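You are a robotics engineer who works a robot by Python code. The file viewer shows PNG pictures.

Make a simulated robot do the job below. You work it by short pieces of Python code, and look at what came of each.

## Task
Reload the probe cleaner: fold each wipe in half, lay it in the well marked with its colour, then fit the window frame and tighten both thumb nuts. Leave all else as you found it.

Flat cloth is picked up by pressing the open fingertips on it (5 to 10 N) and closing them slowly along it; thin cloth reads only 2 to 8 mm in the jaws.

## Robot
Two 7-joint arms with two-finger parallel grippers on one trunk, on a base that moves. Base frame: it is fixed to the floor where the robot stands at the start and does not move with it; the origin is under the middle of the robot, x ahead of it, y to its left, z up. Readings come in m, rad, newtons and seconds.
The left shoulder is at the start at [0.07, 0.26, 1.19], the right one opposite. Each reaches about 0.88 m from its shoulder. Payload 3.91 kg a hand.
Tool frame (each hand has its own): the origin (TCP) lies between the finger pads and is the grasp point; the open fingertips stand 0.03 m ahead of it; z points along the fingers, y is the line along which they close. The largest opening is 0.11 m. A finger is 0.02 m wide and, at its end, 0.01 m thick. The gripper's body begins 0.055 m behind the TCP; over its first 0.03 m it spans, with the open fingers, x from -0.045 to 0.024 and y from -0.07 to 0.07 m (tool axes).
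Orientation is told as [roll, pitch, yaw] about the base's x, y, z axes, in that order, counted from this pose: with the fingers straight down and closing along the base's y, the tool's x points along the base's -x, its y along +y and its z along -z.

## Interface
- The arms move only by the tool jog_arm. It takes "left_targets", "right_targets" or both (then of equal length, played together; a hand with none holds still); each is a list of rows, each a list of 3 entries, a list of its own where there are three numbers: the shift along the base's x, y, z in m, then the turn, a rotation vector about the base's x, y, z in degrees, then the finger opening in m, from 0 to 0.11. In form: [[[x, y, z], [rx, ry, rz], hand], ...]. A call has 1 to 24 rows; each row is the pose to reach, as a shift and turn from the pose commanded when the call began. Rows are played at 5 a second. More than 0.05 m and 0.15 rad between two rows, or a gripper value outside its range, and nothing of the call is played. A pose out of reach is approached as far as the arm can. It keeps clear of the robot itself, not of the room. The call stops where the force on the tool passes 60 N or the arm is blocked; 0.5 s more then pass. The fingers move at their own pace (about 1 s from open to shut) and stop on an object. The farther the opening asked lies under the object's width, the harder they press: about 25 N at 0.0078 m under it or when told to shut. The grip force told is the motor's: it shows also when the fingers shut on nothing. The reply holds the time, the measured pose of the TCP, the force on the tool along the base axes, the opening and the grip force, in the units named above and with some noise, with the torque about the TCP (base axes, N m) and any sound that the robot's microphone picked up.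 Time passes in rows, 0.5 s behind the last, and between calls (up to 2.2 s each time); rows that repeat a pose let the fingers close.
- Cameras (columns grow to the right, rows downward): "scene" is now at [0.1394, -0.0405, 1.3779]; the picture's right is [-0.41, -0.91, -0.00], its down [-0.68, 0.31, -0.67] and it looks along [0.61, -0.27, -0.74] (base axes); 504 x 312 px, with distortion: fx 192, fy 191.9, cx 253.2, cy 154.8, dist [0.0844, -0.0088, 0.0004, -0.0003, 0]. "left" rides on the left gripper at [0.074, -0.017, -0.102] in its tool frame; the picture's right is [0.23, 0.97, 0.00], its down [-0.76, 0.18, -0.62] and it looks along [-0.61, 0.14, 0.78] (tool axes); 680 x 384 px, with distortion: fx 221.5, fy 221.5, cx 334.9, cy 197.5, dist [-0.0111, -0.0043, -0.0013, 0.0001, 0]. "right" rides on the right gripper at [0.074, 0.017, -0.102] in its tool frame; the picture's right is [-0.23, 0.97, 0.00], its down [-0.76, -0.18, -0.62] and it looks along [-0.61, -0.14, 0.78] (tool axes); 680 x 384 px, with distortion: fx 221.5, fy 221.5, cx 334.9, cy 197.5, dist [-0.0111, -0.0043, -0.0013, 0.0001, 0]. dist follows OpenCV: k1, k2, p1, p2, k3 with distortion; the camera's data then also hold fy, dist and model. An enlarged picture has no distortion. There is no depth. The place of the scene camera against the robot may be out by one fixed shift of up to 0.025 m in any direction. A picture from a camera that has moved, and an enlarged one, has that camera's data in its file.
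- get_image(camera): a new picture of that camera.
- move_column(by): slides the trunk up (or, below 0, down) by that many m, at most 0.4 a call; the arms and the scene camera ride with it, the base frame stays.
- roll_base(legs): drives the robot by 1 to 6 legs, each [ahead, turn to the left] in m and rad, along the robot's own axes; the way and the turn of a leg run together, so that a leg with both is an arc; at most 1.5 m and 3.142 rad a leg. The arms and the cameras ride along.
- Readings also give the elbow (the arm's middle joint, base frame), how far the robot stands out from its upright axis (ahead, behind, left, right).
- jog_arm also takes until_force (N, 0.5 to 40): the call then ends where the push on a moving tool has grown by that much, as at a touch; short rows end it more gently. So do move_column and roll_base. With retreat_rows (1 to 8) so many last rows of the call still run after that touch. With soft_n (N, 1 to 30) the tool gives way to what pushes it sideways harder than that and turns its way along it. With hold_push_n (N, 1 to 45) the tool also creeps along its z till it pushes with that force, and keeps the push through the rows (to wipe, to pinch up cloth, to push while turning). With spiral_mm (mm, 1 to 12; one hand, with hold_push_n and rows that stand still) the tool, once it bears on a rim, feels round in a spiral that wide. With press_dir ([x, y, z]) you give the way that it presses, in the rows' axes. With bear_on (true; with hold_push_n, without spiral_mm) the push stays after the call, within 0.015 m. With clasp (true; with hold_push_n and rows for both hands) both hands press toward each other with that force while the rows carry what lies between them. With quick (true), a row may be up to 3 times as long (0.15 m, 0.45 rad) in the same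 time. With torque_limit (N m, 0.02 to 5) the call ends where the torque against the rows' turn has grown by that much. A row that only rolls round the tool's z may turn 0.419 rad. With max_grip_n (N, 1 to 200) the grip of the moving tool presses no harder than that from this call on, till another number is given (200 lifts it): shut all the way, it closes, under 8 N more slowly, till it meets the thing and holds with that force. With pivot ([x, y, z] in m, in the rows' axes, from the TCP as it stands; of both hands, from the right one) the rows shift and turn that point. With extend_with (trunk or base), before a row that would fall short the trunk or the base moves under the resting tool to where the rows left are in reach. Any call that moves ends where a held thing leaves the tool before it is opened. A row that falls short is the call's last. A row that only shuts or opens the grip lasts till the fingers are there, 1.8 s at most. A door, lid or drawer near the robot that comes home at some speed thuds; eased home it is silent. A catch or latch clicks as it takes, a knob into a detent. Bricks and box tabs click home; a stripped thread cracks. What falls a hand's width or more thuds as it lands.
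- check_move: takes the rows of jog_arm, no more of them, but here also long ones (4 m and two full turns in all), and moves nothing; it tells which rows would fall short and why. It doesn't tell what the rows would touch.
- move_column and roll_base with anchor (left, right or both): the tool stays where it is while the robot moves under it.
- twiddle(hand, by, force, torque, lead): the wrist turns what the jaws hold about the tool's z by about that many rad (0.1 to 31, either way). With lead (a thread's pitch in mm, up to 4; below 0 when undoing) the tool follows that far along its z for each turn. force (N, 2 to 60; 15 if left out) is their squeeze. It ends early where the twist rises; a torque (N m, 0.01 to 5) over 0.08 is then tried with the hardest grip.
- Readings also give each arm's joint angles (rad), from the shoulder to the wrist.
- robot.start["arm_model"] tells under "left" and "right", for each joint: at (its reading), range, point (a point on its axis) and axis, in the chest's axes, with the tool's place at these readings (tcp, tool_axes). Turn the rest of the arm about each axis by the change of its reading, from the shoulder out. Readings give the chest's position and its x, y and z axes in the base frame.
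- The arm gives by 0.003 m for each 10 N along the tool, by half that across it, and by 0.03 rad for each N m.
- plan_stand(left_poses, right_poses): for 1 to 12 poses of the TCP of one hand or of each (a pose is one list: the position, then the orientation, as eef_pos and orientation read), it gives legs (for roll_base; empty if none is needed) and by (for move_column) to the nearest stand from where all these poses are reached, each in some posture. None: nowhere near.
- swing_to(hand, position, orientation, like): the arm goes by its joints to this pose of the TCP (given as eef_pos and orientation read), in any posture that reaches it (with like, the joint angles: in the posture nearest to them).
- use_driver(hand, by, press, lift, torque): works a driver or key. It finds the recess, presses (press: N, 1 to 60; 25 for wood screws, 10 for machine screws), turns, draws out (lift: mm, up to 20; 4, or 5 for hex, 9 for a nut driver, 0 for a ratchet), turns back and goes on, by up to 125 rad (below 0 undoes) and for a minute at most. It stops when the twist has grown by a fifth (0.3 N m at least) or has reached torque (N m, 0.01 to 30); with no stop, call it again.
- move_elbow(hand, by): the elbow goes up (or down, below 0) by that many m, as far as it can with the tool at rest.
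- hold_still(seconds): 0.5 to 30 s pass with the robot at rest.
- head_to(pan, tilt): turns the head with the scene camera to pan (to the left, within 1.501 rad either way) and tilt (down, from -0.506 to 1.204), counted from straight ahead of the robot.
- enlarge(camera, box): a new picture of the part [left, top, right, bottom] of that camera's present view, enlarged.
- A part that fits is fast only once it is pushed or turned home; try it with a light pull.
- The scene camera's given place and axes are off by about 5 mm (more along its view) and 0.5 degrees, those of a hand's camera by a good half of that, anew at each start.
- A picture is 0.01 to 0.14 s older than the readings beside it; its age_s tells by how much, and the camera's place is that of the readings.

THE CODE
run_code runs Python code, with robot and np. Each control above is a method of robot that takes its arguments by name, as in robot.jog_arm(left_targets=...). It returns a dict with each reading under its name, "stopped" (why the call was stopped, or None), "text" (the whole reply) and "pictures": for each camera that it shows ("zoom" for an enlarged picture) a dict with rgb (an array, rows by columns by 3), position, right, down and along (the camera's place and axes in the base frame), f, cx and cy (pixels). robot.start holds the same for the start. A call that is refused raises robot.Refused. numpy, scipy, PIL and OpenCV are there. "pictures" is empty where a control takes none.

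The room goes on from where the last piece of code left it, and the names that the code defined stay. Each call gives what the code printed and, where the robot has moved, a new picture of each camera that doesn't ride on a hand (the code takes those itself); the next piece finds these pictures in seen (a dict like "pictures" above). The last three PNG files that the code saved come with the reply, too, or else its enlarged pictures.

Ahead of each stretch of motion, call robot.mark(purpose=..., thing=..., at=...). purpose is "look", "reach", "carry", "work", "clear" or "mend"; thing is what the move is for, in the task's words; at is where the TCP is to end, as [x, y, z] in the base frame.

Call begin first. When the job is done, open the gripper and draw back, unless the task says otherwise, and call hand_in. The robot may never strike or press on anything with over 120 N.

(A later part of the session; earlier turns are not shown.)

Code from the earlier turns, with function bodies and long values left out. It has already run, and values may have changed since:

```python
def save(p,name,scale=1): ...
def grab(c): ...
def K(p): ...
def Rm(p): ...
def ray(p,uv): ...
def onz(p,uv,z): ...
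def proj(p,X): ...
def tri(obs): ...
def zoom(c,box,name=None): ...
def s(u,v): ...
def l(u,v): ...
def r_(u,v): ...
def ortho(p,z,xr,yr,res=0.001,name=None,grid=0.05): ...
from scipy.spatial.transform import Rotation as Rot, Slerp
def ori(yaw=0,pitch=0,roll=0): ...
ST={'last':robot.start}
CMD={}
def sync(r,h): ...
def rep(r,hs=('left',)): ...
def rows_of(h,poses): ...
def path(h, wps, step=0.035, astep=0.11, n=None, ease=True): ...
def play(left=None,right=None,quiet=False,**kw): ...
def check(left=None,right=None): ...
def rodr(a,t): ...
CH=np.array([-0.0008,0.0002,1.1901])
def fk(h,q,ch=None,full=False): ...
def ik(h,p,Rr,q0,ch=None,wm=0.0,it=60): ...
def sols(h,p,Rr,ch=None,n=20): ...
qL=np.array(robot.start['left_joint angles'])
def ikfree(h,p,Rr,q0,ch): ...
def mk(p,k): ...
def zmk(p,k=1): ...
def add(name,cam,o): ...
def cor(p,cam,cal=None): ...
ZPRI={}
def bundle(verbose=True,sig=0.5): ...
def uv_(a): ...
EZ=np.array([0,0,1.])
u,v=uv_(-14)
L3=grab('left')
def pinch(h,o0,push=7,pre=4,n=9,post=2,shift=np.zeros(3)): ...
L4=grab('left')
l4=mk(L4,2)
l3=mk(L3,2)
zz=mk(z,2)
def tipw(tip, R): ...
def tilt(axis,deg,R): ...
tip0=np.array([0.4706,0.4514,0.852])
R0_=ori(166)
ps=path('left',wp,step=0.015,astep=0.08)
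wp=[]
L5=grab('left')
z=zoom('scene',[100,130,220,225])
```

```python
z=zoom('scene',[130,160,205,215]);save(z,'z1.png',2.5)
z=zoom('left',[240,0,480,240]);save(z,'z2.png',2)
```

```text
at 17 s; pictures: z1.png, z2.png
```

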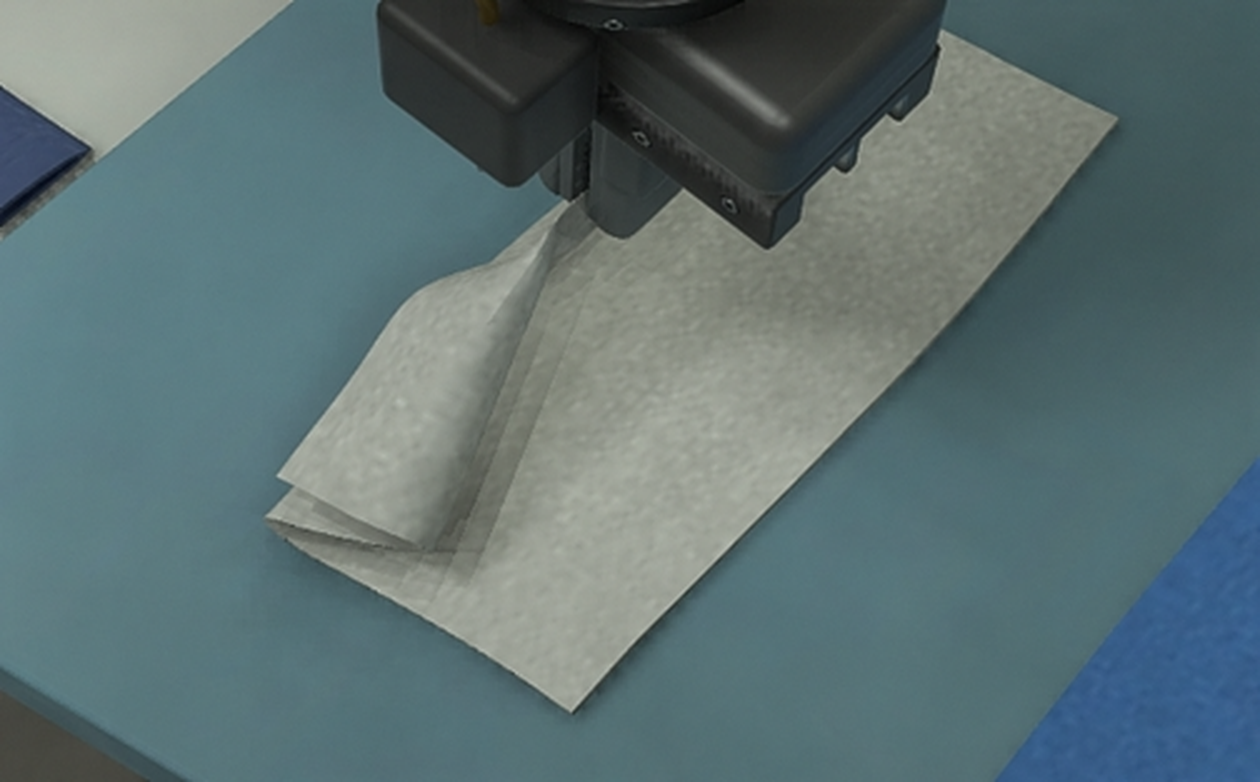

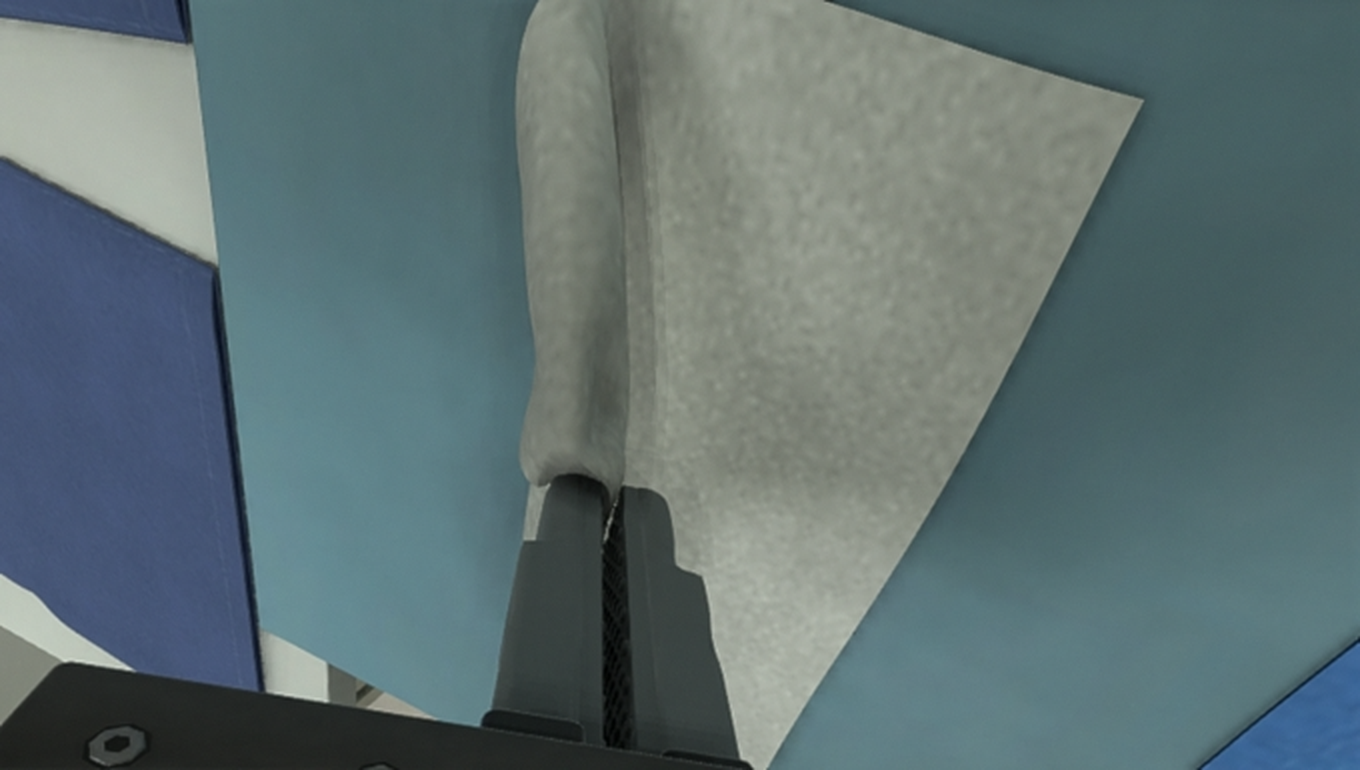

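```python
wp=[]
for dv,dz,a in [(0.099,0.027,29),(0.109,0.014,30)]:
    R=tilt(u,a,R0_);wp.append((tipw(tip0-v*dv+EZ*dz,R),R,0.0))
robot.mark(purpose='work',thing='white wipe',at=list(wp[-1][0]))
r=play(left=path('left',wp,step=0.011,astep=0.07))
L6=grab('left');save(L6,'left.png',2)
z=zoom('scene',[130,160,205,215]);save(z,'z1.png',2.5)
```

```text
t 18.9 stopped: None
left p [0.4427, 0.3298, 0.8877] rpy [-29.9  -0.3 165.8] F [0.1, -0.5, 0.6] M [0.0, -0.02, 0.01] open 0.0029 grip 6.2 q [1.892, 0.337, -2.407, 2.162, -1.323, -0.171, -0.098]
left joints allow a turn about the tool's z of: [2.793, -2.967]
at 19 s; pictures: scene, left.png, z1.png
```

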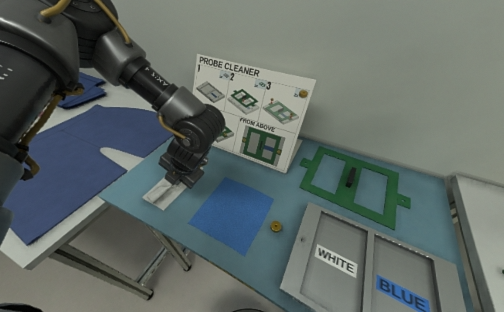

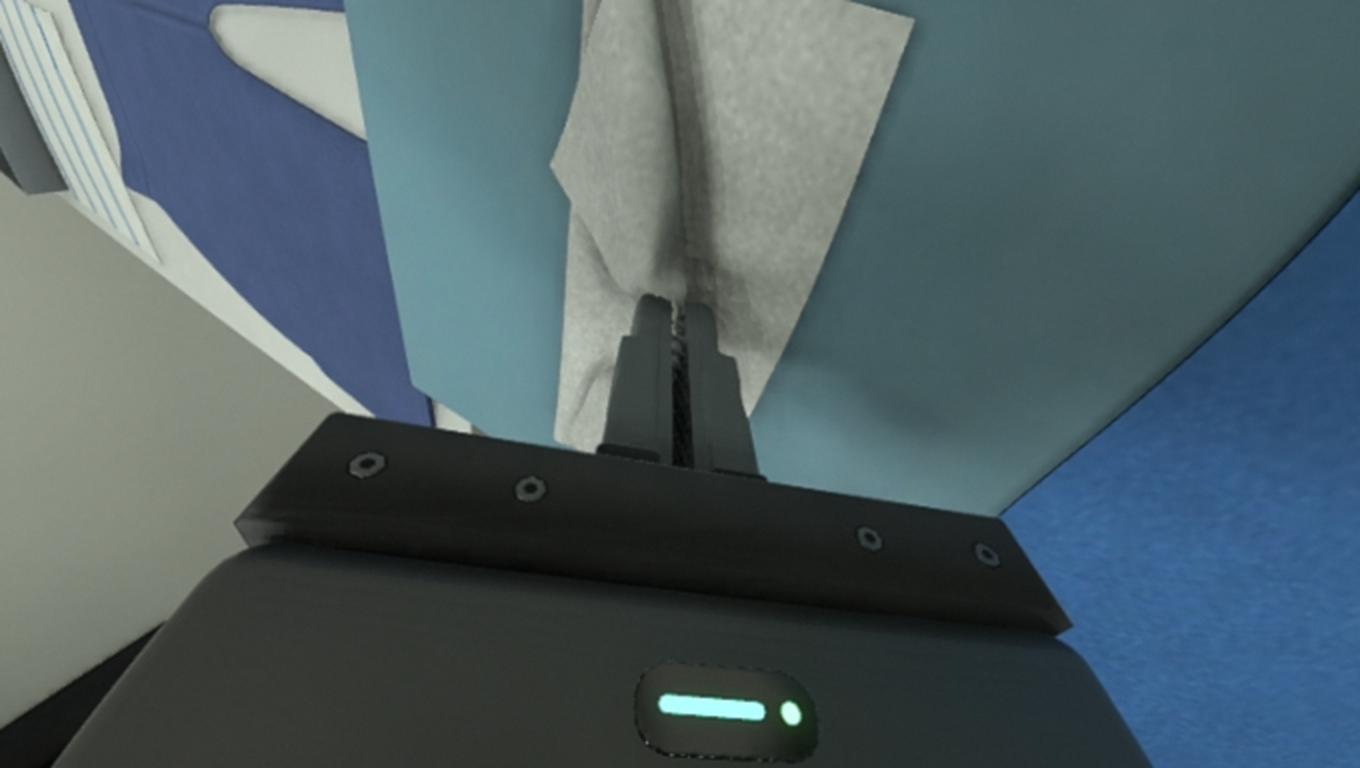

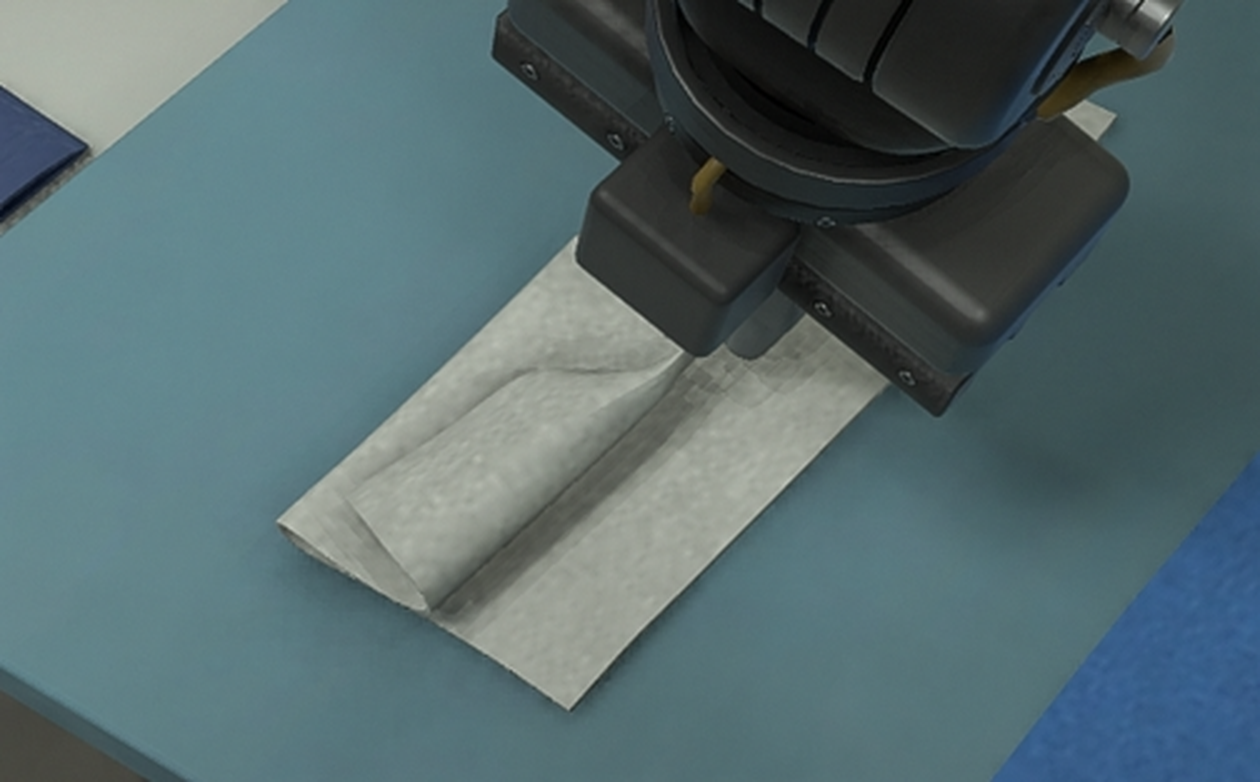

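```python
zz=mk(z,2.5);zc=cor(z,'S')
A=onz(zc,[zz(277,522)[1],zz(572,712)[1],zz(1116,118)[1],zz(575,238)[1],zz(430,612)[1]],0.853)
print(A); print((A-A[1])@v,(A-A[1])@u)
l6=mk(L6,2);B=onz(cor(L6,'L'),[l6(914,18)[1],l6(556,438)[1],l6(570,210)[1],l6(582,5)[1],l6(752,413)[1]],0.853);print(B,(B-A[1])@v,(B-A[1])@u)
c=CMD['left'];tip=np.array(r['left_eef_pos'])-c['R'].apply([0,0,0.03]);print(tip,(tip-A[1])@v)
```

```text
[[0.374  0.4162 0.853 ]
 [0.35   0.3312 0.853 ]
 [0.5221 0.2897 0.853 ]
 [0.4574 0.3963 0.853 ]
 [0.363  0.3722 0.853 ]]
[0.0883 0.     0.0014 0.0891 0.0429] [0.0028 0.     0.177  0.0885 0.0027]
[[0.526  0.2923 0.853 ]
 [0.3604 0.4209 0.853 ]
 [0.4768 0.3949 0.853 ]
 [0.5341 0.3827 0.853 ]
 [0.413  0.3166 0.853 ]] [0.0048 0.0895 0.0925 0.0945 0.0011] [ 0.1802 -0.0116  0.1077  0.1662  0.0647]
[0.4463 0.3444 0.8617] 0.03606674655884286
at 19 s; pictures: none, as the robot has not moved
```

```python
uc,vc=uv_(-13)
qn=np.array(ST['last']['left_joint angles'])
for dz in [0,0.1,0.2]:
  for tl in [0,-10,-20]:
    print('dz',dz,'tilt',tl)
    for nm,p in dict(Wn=[0.275,-0.116,0.895],Wf_hi=[0.42,-0.149,1.06],Wmid=[0.345,-0.132,0.98],Wf=[0.399,-0.144,0.895],Wn_hi=[0.25,-0.11,1.06]).items():
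        q,e,mg=ikfree('left',p,tilt(uc,tl,ori(77)),qL,CH+[0,0,dz])
        print('   L',nm,q.round(2),round(e,3),round(mg,2))
qRn=np.array([1.6,0.3,2.1,2.0,-1.1,0.1,0])
for dz in [0,0.1]:
    for nm,p in dict(Bn=[0.327,0.112,0.883],Bf=[0.449,0.082,0.883],Bfhi=[0.40,0.05,1.08],wBf=[0.37,-0.27,0.895],wBn=[0.246,-0.242,0.895],wBnhi=[0.225,-0.237,1.06],wBfhi=[0.39,-0.275,1.06],frame=[0.6,-0.19,0.89],studR=[0.293,-0.335,0.9],nut1=[0.377,0.014,0.883]).items():
        o=sols('right',p,ori(77),CH+[0,0,dz],10)
        print(dz,'R',nm,[(q.round(2),round(m,2)) for q,m in o[:2]])
```

```text
dz 0 tilt 0
   L Wn [ 1.82 -0.4  -1.87  1.9  -1.11  0.09 -1.02] 0.03 0.0
   L Wf_hi [ 2.24 -0.4  -1.95  1.43 -0.97  0.69 -1.44] 0.001 0.0
   L Wmid [ 2.08 -0.39 -1.87  1.74 -1.    0.38 -1.2 ] 0.0 0.01
   L Wf [ 1.81 -0.4  -1.98  1.46 -1.09  0.26 -1.45] 0.017 0.0
   L Wn_hi [ 2.35 -0.34 -1.65  2.02 -0.9   0.49 -0.87] 0.0 0.06
dz 0 tilt -10
   L Wn [ 1.76 -0.34 -1.86  2.   -1.02 -0.06 -1.05] 0.0 0.06
   L Wf_hi [ 2.14 -0.26 -1.85  1.54 -0.94  0.54 -1.42] 0.0 0.14
   L Wmid [ 1.98 -0.26 -1.8   1.83 -0.97  0.23 -1.21] 0.0 0.14
   L Wf [ 1.73 -0.29 -1.9   1.57 -1.03  0.14 -1.48] 0.0 0.11
   L Wn_hi [ 2.26 -0.24 -1.63  2.12 -0.86  0.32 -0.85] 0.0 0.16
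dz 0 tilt -20
   L Wn [ 1.64 -0.21 -1.81  2.08 -1.   -0.22 -1.14] 0.0 0.19
   L Wf_hi [ 2.04 -0.14 -1.77  1.63 -0.89  0.42 -1.42] 0.0 0.26
   L Wmid [ 1.87 -0.14 -1.75  1.92 -0.92  0.1  -1.25] 0.0 0.26
   L Wf [ 1.62 -0.16 -1.81  1.65 -0.97  0.03 -1.55] 0.0 0.25
   L Wn_hi [ 2.16 -0.15 -1.61  2.21 -0.82  0.16 -0.85] 0.0 0.25
dz 0.1 tilt 0
   L Wn [ 1.48 -0.4  -1.99  1.73 -1.21 -0.14 -1.18] 0.033 0.0
   L Wf_hi [ 1.98 -0.4  -1.97  1.42 -1.05  0.45 -1.47] 0.015 0.0
   L Wmid [ 1.78 -0.4  -1.95  1.65 -1.1   0.15 -1.28] 0.016 0.0
   L Wf [ 1.5  -0.4  -2.02  1.28 -1.15  0.06 -1.62] 0.027 0.0
   L Wn_hi [ 2.06 -0.4  -1.77  2.02 -1.01  0.22 -0.88] 0.023 0.0
dz 0.1 tilt -10
   L Wn [ 1.44 -0.33 -1.97  1.84 -1.09 -0.27 -1.25] 0.0 0.07
   L Wf_hi [ 1.89 -0.29 -1.88  1.53 -0.99  0.31 -1.47] 0.0 0.11
   L Wmid [ 1.7  -0.29 -1.89  1.76 -1.03  0.01 -1.32] 0.0 0.11
   L Wf [ 1.44 -0.3  -1.92  1.4  -1.07 -0.05 -1.67] 0.0 0.1
   L Wn_hi [ 1.98 -0.34 -1.76  2.12 -0.95  0.05 -0.89] 0.0 0.06
dz 0.1 tilt -20
   L Wn [ 1.31 -0.17 -1.87  1.91 -1.06 -0.41 -1.41] 0.0 0.23
   L Wf_hi [ 1.79 -0.16 -1.8   1.62 -0.94  0.2  -1.52] 0.0 0.24
   L Wmid [ 1.58 -0.16 -1.81  1.83 -0.99 -0.11 -1.41] 0.0 0.25
   L Wf [ 1.34 -0.16 -1.81  1.49 -1.   -0.14 -1.78] 0.0 0.25
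   L Wn_hi [ 1.87 -0.23 -1.74  2.21 -0.93 -0.11 -0.94] 0.0 0.17
dz 0.2 tilt 0
   L Wn [ 1.17 -0.4  -2.07  1.47 -1.21 -0.33 -1.44] 0.015 0.0
   L Wf_hi [ 1.69 -0.4  -2.    1.31 -1.12  0.22 -1.58] 0.029 0.0
   L Wmid [ 1.46 -0.4  -2.02  1.47 -1.16 -0.06 -1.45] 0.02 0.0
   L Wf [ 1.18 -0.4  -1.98  0.95 -1.18 -0.16 -1.92] 0.037 0.0
   L Wn_hi [ 1.68 -0.4  -1.89  1.92 -1.18 -0.03 -0.98] 0.044 0.0
dz 0.2 tilt -10
   L Wn [ 1.09 -0.26 -1.95  1.58 -1.13 -0.47 -1.59] 0.0 0.15
   L Wf_hi [ 1.63 -0.31 -1.92  1.43 -1.04  0.11 -1.6 ] 0.0 0.1
   L Wmid [ 1.39 -0.29 -1.93  1.58 -1.08 -0.18 -1.53] 0.0 0.12
   L Wf [ 1.13 -0.3  -1.85  1.11 -1.09 -0.24 -2.  ] 0.0 0.1
   L Wn_hi [ 1.66 -0.38 -1.91  2.02 -1.05 -0.18 -1.01] 0.0 0.02
dz 0.2 tilt -20
   L Wn [ 0.98 -0.09 -1.82  1.65 -1.02 -0.55 -1.82] 0.0 0.31
   L Wf_hi [ 1.53 -0.17 -1.81  1.52 -0.99  0.01 -1.69] 0.0 0.23
   L Wmid [ 1.29 -0.14 -1.83  1.66 -1.01 -0.28 -1.67] 0.0 0.26
   L Wf [ 1.05 -0.16 -1.71  1.21 -1.   -0.29 -2.14] 0.0 0.24
   L Wn_hi [ 1.53 -0.24 -1.86  2.1  -1.03 -0.34 -1.13] 0.0 0.16
0 R Bn [(array([ 1.8 , -0.4 , -1.94,  1.78, -1.08,  0.11,  2.4 ]), np.float64(0.0))]
0 R Bf [(array([ 1.76, -0.26, -2.01,  1.5 , -1.1 ,  0.22,  2.  ]), np.float64(0.14))]
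0 R Bfhi [(array([ 2.27, -0.12, -1.87,  1.82, -1.01,  0.57,  2.23]), np.float64(0.28))]
0 R wBf [(array([ 1.87,  0.68, -2.17,  2.39, -1.12, -0.13,  1.84]), np.float64(0.12))]
0 R wBn []
0 R wBnhi []
0 R wBfhi [(array([ 2.37,  0.71, -2.15,  2.36, -1.14,  0.4 ,  1.79]), np.float64(0.15)), (array([-0.67,  2.49,  0.83,  2.36, -1.  ,  0.4 ,  1.79]), np.float64(0.07))]
0 R frame [(array([ 1.77,  0.28, -2.14,  1.38, -1.1 ,  0.28,  1.34]), np.float64(0.37))]
0 R studR []
0 R nut1 [(array([ 1.79, -0.12, -1.99,  1.96, -1.08,  0.04,  2.27]), np.float64(0.28))]
0.1 R Bn []
0.1 R Bf [(array([ 0.46, -0.29, -0.83,  1.45,  0.38, -1.99, -0.84]), np.float64(0.01))]
0.1 R Bfhi [(array([ 2.02, -0.16, -1.91,  1.85, -1.05,  0.32,  2.24]), np.float64(0.24))]
0.1 R wBf [(array([ 1.55,  0.69, -2.13,  2.22, -1.1 , -0.35,  1.68]), np.float64(0.3))]
0.1 R wBn []
0.1 R wBnhi []
0.1 R wBfhi [(array([ 2.08,  0.7 , -2.17,  2.37, -1.13,  0.09,  1.8 ]), np.float64(0.14))]
0.1 R frame [(array([ 1.53,  0.26, -2.07,  1.21, -1.08,  0.14,  1.22]), np.float64(0.39)), (array([ 0.6 , -0.03, -0.24,  1.35,  0.3 , -1.96, -1.41]), np.float64(0.05))]
0.1 R studR [(array([ 1.6 , -0.25,  2.31,  2.43,  1.02, -0.51,  1.35]), np.float64(0.09)), (array([ 1.51,  0.95, -2.17,  2.43, -1.14, -0.5 ,  1.61]), np.float64(0.08))]
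0.1 R nut1 [(array([ 1.51, -0.13, -2.05,  1.79, -1.12, -0.15,  2.12]), np.float64(0.28))]
at 19 s; pictures: none, as the robot has not moved
```

```python
wp=[]
for dv,dz,a,o in [(0.110,0.018,29,0.012),(0.112,0.020,27,0.022),(0.116,0.021,25,0.028),(0.124,0.020,23,0.03),(0.134,0.019,21,0.03),(0.146,0.020,19,0.03),(0.158,0.026,16,0.03),(0.166,0.042,12,0.032)]:
    R=tilt(u,a,R0_);wp.append((tipw(tip0-v*dv+EZ*dz,R),R,o))
keep=dict(CMD['left']);CMD['left'].update(p=wp[-1][0],R=wp[-1][1],o=wp[-1][2])
rest=path('left',[([0.415,0.315,0.965],ori(125),0.036),([0.40,0.36,0.965],ori(76),0.04)],n=15)
CMD['left']=keep
ps=wp+rest
check(left=ps)
robot.mark(purpose='clear',thing='white wipe',at=[0.40,0.36,0.965])
r=play(left=ps)
L7=grab('left');save(L7,'left.png',2)
z=zoom('scene',[130,150,215,215]);save(z,'z1.png',2.5)
```

```text
every row is in reach
t 24.2 stopped: None
left p [0.4028, 0.3589, 0.9622] rpy [ 0.3  0.1 76.1] F [0.7, -0.1, -0.6] M [0.02, -0.01, -0.01] open 0.04 grip 0.1 q [2.14, 0.934, -2.241, 2.276, -1.213, 0.129, -2.131]
left joints allow a turn about the tool's z of: [0.873, -5.061]
at 24 s; pictures: scene, left.png, z1.png
```

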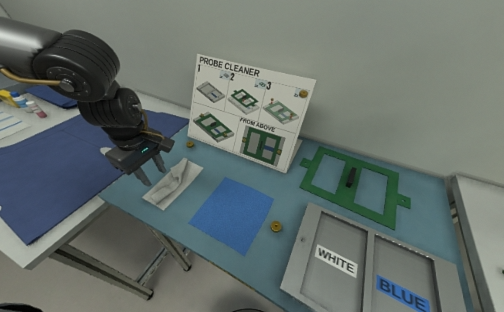

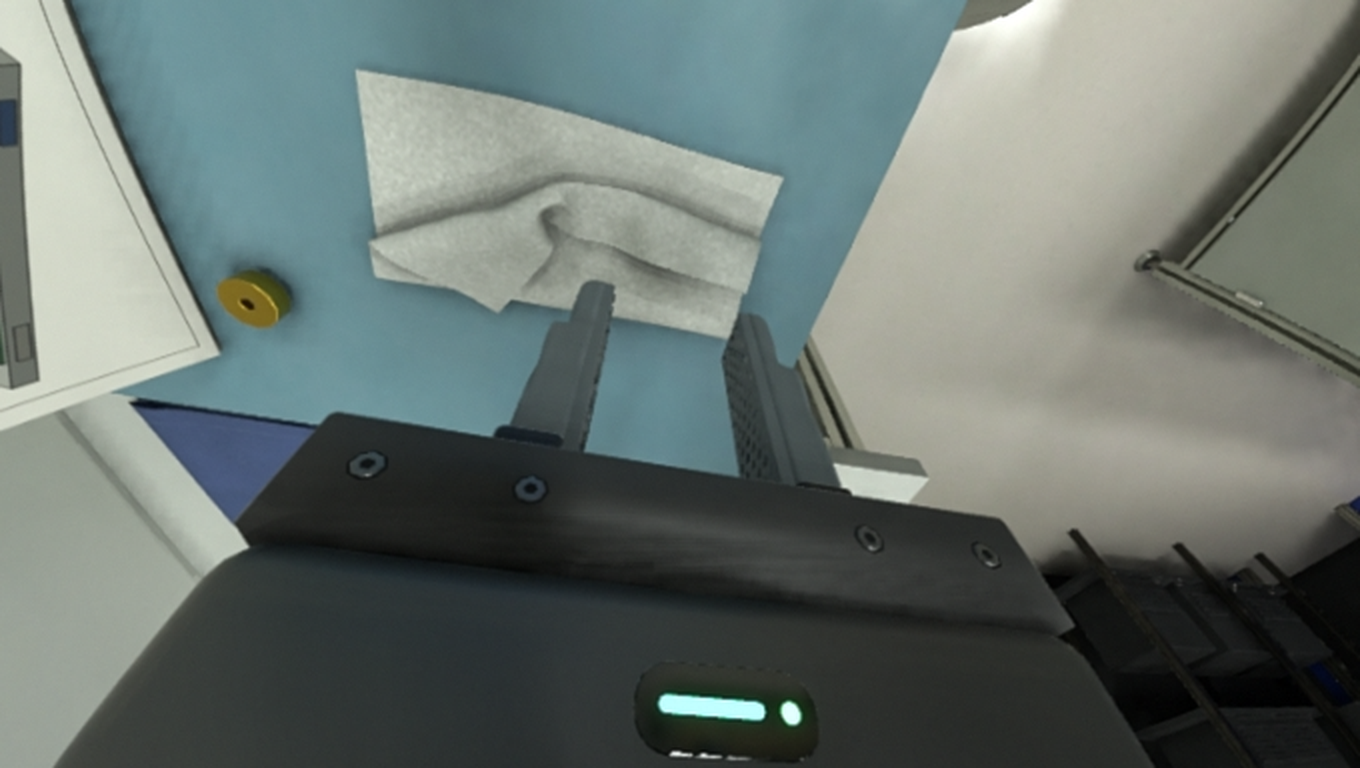

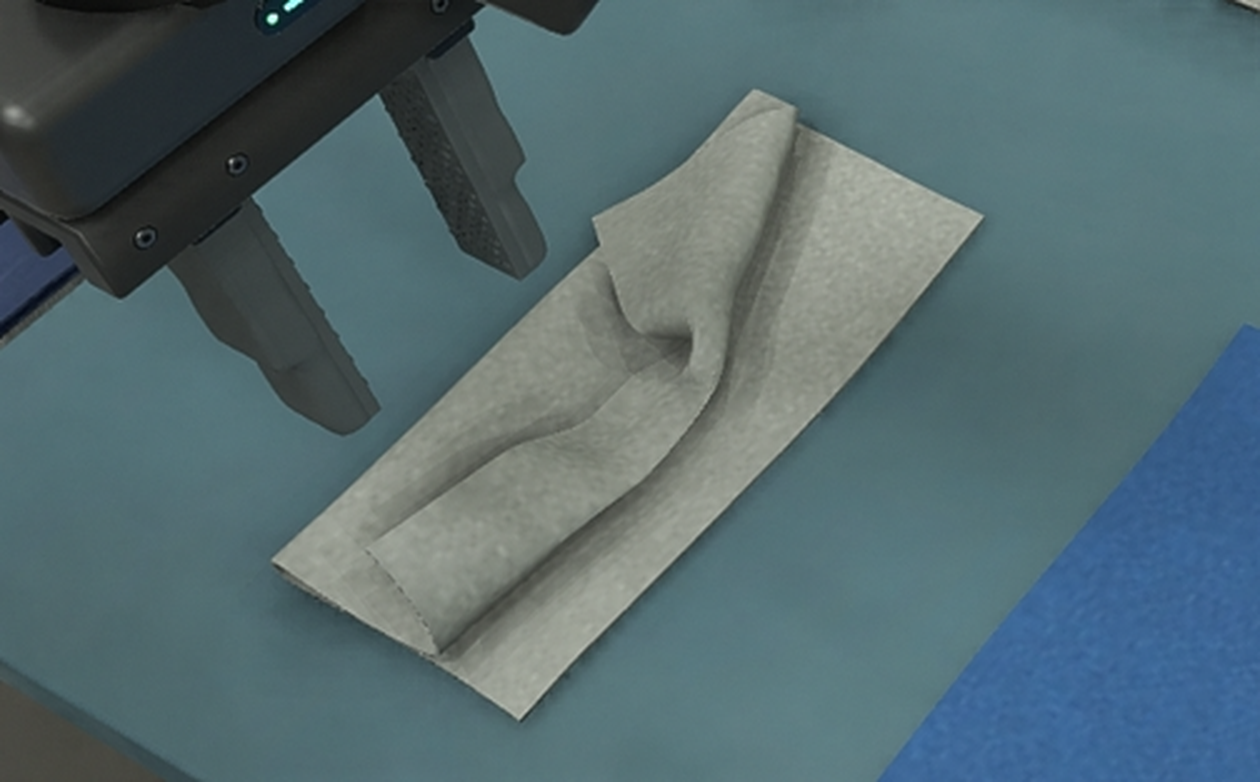

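```python
ZS=z
ZL=zoom('left',[165,20,405,185]);save(ZL,'z2.png',2)
ZS2=zoom('scene',[155,152,207,190]);save(ZS2,'z3.png',2.5)
zz=mk(ZS,2.5);l7=mk(L7,2)
O=np.array([0.35,0.3312,0.851])
def loc(X): X=np.atleast_2d(X)-O;return np.c_[X@u,X@v,X[:,2]]
def T2(a,b,ca='S',cb='L'):
    X,res=tri([(cor(a[0],ca),a[1]),(cor(b[0],cb),b[1])]);return X,res[0]
for n,a,b in [('farcorner',zz(594,218),l7(500,312)),('nearcorner',zz(366,548),l7(742,294)),('FR',zz(984,216),l7(356,70)),('NR',zz(521,721),l7(783,178)),('foldfar',zz(754,90),l7(376,277)),('fold2far',zz(796,107),l7(369,243)),('fold2near',zz(438,654),l7(761,240)),('curl',zz(690,333),l7(541,212))]:
    X,e=T2(a,b);print(n,X,loc(X)[0],round(e,4))
```

```text
farcorner [0.4969 0.4005 0.8492] [ 0.1257  0.1028 -0.0018] 0.0007
nearcorner [0.3699 0.3757 0.8811] [0.0086 0.048  0.0301] 0.0005
FR [0.5271 0.2923 0.8481] [ 0.1813  0.0051 -0.0029] 0.0006
NR [0.3512 0.3344 0.8494] [ 0.0004  0.0033 -0.0016] 0.0006
foldfar [0.5558 0.3801 0.8486] [ 0.1879  0.0972 -0.0024] 0.0008
fold2far [0.5464 0.3593 0.8565] [0.1837 0.0748 0.0055] 0.0007
fold2near [0.3594 0.3597 0.8563] [0.0022 0.0299 0.0053] 0.0009
curl [0.4601 0.3454 0.8603] [0.1034 0.0404 0.0093] 0.0003
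at 24 s; pictures: z2.png, z3.png
```

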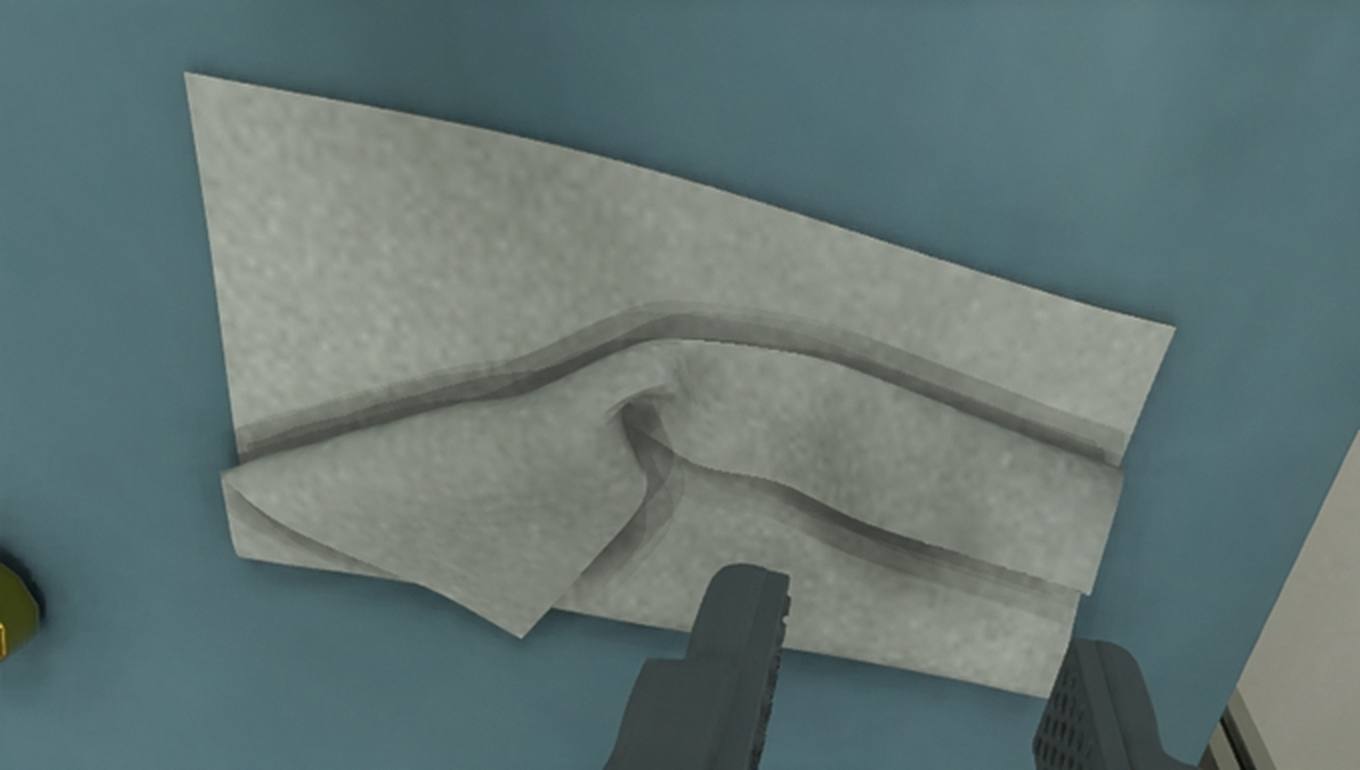

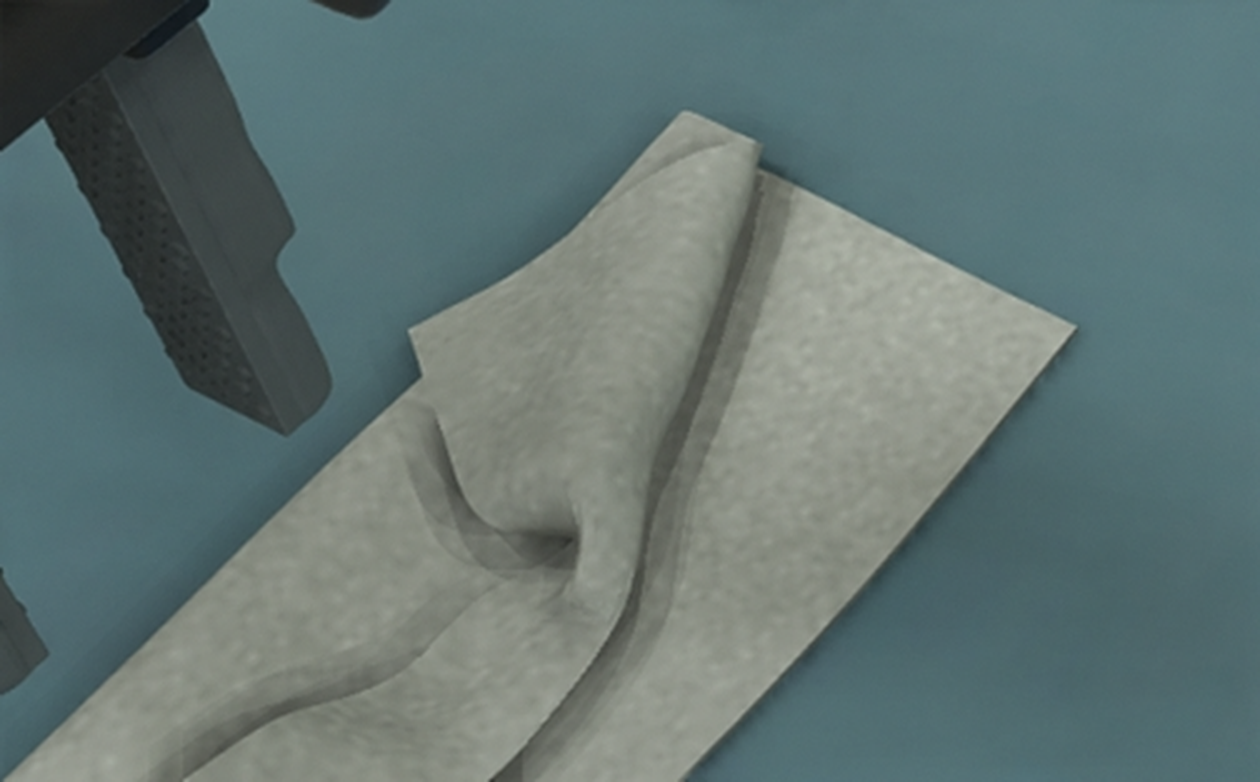

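```python
def dens(P,n=200):
    P=np.array(P,float);t=np.r_[0,np.cumsum(np.linalg.norm(np.diff(P,axis=0),axis=1))]
    x=np.linspace(0,t[-1],n);return np.c_[np.interp(x,t,P[:,0]),np.interp(x,t,P[:,1])]
def curve3(A,fa,ca,B,fb,cb):
    Bd=dens(B)
    for a in A:
        best=min((T2(fa(*a),fb(*b),ca,cb)+(tuple(b),) for b in Bd),key=lambda t:t[1])
        print(a,loc(best[0])[0],round(best[1],4),np.round(best[2]))
zl=mk(ZL,2);zs2=mk(ZS2,2.5)
curve3([(521,637),(555,607),(600,558),(632,520),(645,490),(640,462),(622,420)],zl,'L',[(409,330),(422,376),(438,420),(452,470),(470,505),(500,527),(540,531),(578,536)],zs2,'S')
print()
curve3([(1090,594),(1000,572),(920,547),(850,520),(790,486),(720,470),(680,455)],zl,'L',[(366,548),(440,495),(515,445),(575,428),(600,410),(635,374)],zz,'S')
print()
curve3([(521,637),(420,583),(330,550),(260,510),(225,475)],zl,'L',[(409,330),(500,285),(570,235),(620,190),(680,155),(755,142)],zs2,'S')
```

```text
(521, 637) [ 0.1272  0.1055 -0.0048] 0.0003 [409. 330.]
(555, 607) [0.1101 0.0745 0.0307] 0.0004 [409. 330.]
(600, 558) [0.0941 0.0447 0.0646] 0.0 [409. 330.]
(632, 520) [0.0927 0.0451 0.0477] 0.0 [434. 408.]
(645, 490) [0.0971 0.0548 0.0118] 0.0 [475. 509.]
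(640, 462) [0.0995 0.0516 0.006 ] 0.0 [512. 528.]
(622, 420) [0.1042 0.0451 0.003 ] 0.0 [569. 535.]

(1090, 594) [0.0077 0.0458 0.0332] 0.0007 [366. 548.]
(1000, 572) [0.0236 0.0507 0.0227] 0.0001 [415. 513.]
(920, 547) [0.0401 0.0516 0.0172] 0.0 [471. 474.]
(850, 520) [0.0552 0.0513 0.012 ] 0.0001 [524. 442.]
(790, 486) [0.0688 0.0512 0.0015] 0.0001 [576. 427.]
(720, 470) [ 0.0841  0.0531 -0.0029] 0.0001 [617. 393.]
(680, 455) [ 0.0919  0.0525 -0.0029] 0.0012 [635. 374.]

(521, 637) [ 0.1272  0.1055 -0.0048] 0.0003 [409. 330.]
(420, 583) [ 0.1486  0.0945 -0.0013] 0.0001 [540. 256.]
(330, 550) [0.1645 0.087  0.0053] 0.0 [628. 186.]
(260, 510) [0.1793 0.0824 0.0026] 0.0 [711. 150.]
(225, 475) [0.1826 0.0739 0.0064] 0.0005 [755. 142.]
at 24 s; pictures: none, as the robot has not moved
```

```python
def W(a,b,z): return np.array([O[0],O[1],0])+u*a+v*b+EZ*z
robot.mark(purpose='mend',thing='white wipe',at=list(W(0.047,0.076,0.886)))
r=play(left=path('left',[(W(0.047,0.076,0.925),ori(76),0.056),(W(0.047,0.076,0.898),ori(76),0.056)],step=0.02))
L8=grab('left');save(L8,'left.png',2)
z=zoom('scene',[130,150,215,215]);save(z,'z1.png',2.5)
print(loc(r['left_eef_pos']))
```

```text
t 25.9 stopped: None
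left p [0.4149, 0.3919, 0.8938] rpy [ 0.2 -0.1 76. ] F [-0.5, -0.2, -0.1] M [0.04, 0.0, 0.0] open 0.0559 grip 0.1 q [1.937, 1.0, -2.238, 2.135, -1.171, -0.017, -2.321]
left joints allow a turn about the tool's z of: [0.698, -5.236]
[[0.0483 0.0746 0.0428]]
at 26 s; pictures: scene, left.png, z1.png
```

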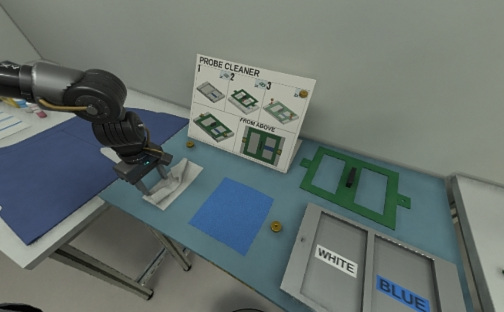

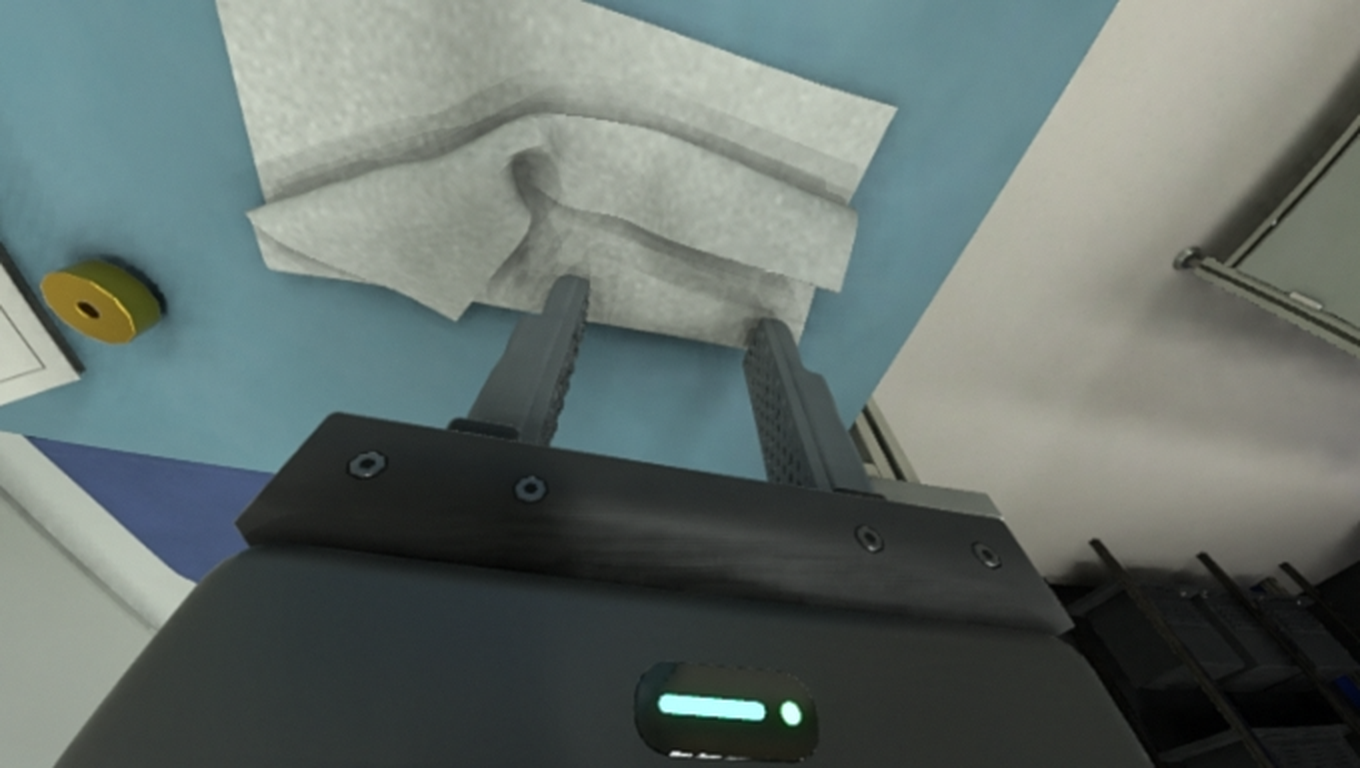

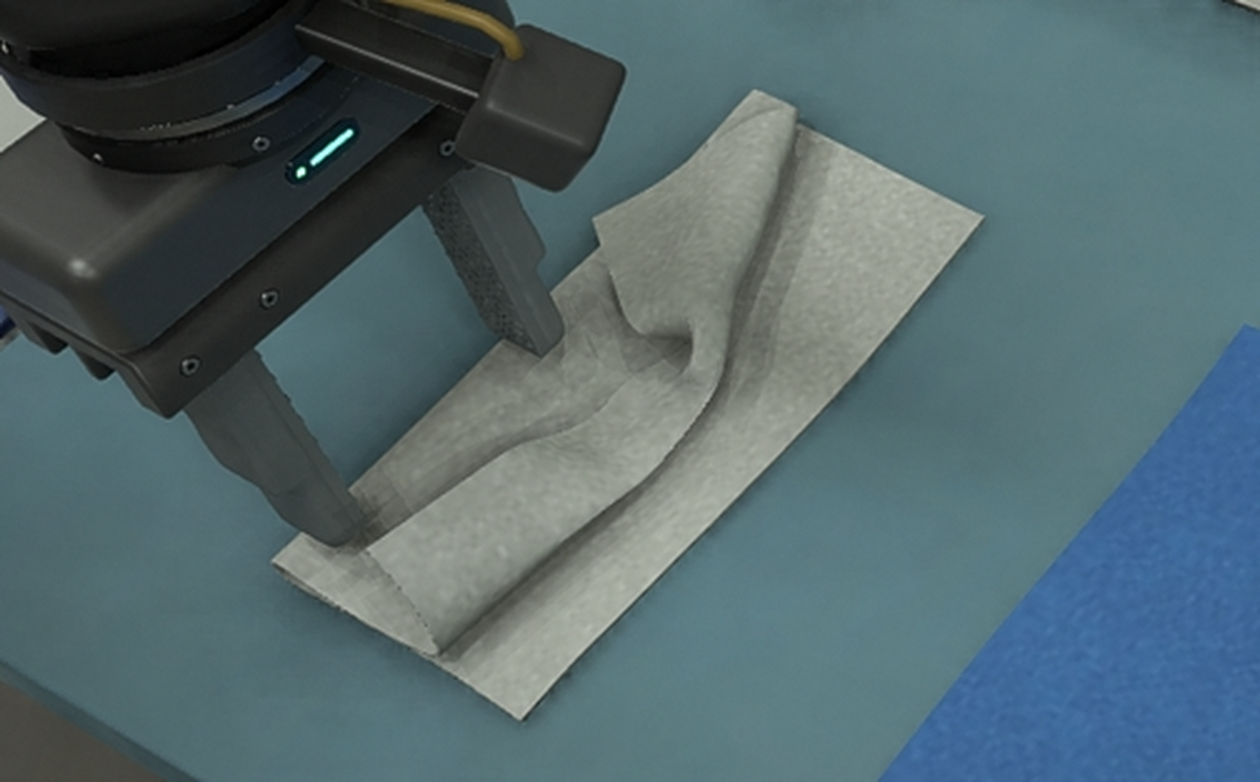

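```python
rr=robot.get_image(camera='left');print(rr.get('left_eef_pos'),rr.get('time_s'))
r=play(left=path('left',[(W(0.047,0.076,0.880),None,None)],step=0.002,ease=False),until_force=2)
print(loc(r['left_eef_pos']))
L9=grab('left');save(L9,'left.png',2)
```

```text
None None
t 27.6 stopped: stopped in row 6 (left hand): the force on the tool changed by as much as was asked; the commanded pose now lies on the row's line, as far along as the tool got
left p [0.4151, 0.3923, 0.8886] rpy [ 0.2 -0.1 76. ] F [-0.1, 0.1, 1.2] M [0.01, 0.08, -0.01] open 0.0559 grip 0.0 q [1.876, 1.012, -2.169, 2.124, -1.204, -0.033, -2.33]
left joints allow a turn about the tool's z of: [0.698, -5.236] | stopped in row 6 (left hand): the force on the tool changed by as much as was asked; the commanded pose now lies on the row's line, as far along as the tool got
[[0.0484 0.075  0.0376]]
at 28 s; pictures: scene, left.png
```

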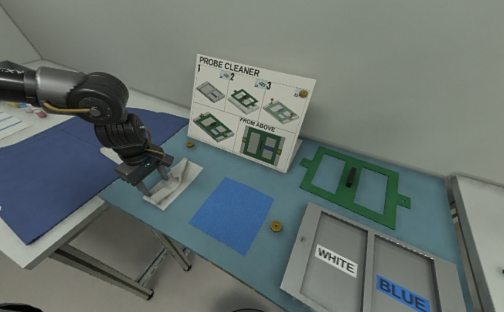

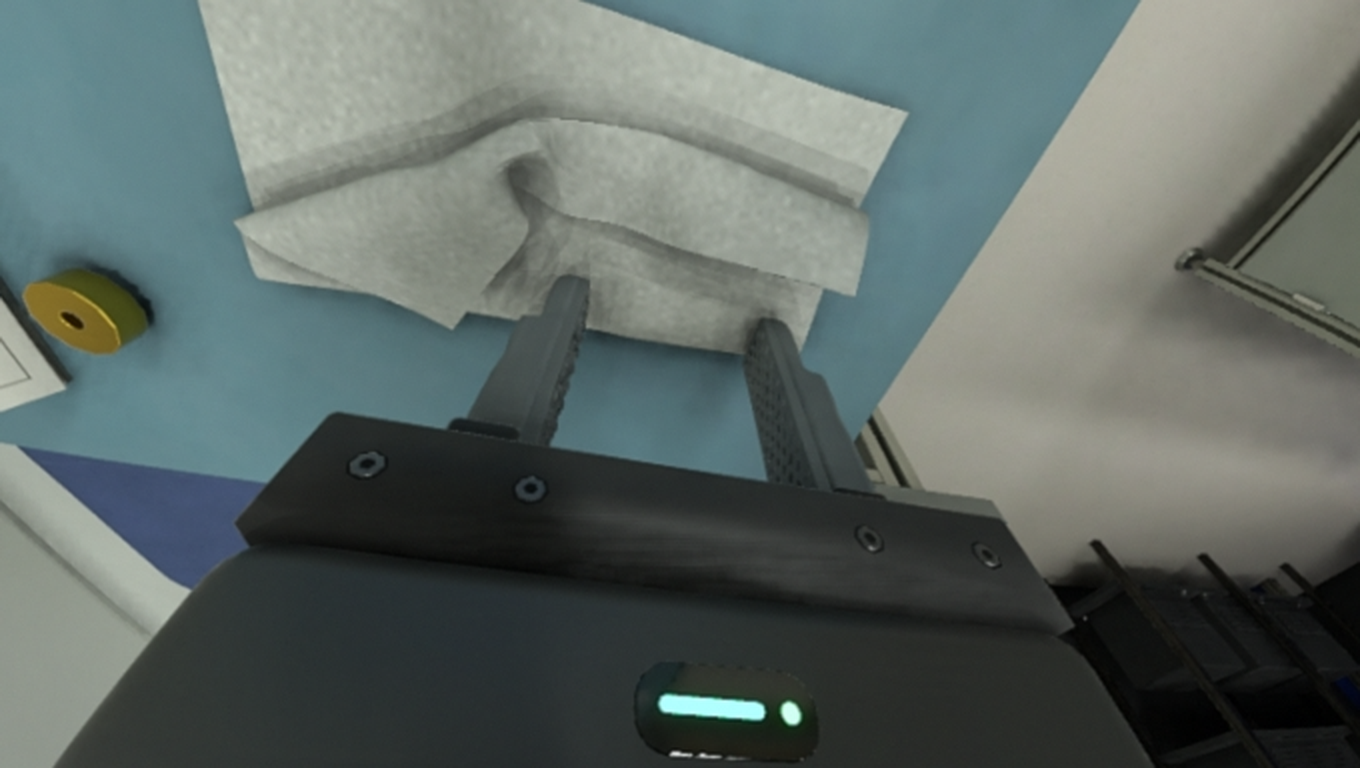

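```python
def far(a,b,z,o): return (W(a-o/2-0.005,b,z),ori(76),o)
ps=[far(0.083,0.074,0.8896,0.057),far(0.090,0.073,0.8896,0.062),far(0.098,0.072,0.8893,0.069),far(0.106,0.071,0.889,0.076),far(0.114,0.069,0.889,0.083),far(0.122,0.066,0.889,0.090),far(0.130,0.062,0.889,0.097),far(0.136,0.057,0.889,0.102),far(0.141,0.052,0.889,0.106)]
robot.mark(purpose='mend',thing='white wipe',at=list(ps[-1][0]))
r=play(left=ps)
print(loc(r['left_eef_pos']))
L9=grab('left');save(L9,'left.png',2)
z=zoom('scene',[130,150,215,215]);save(z,'z1.png',2.5)
```

```text
t 29.8 stopped: None
left p [0.445, 0.3596, 0.889] rpy [ 0.1 -0.1 76. ] F [0.6, 0.1, -0.2] M [0.0, 0.05, -0.01] open 0.1058 grip 0.0 q [1.841, 0.895, -2.131, 2.056, -1.192, -0.009, -2.274]
left joints allow a turn about the tool's z of: [0.698, -5.236]
[[0.0853 0.0505 0.038 ]]
at 30 s; pictures: scene, left.png, z1.png
```

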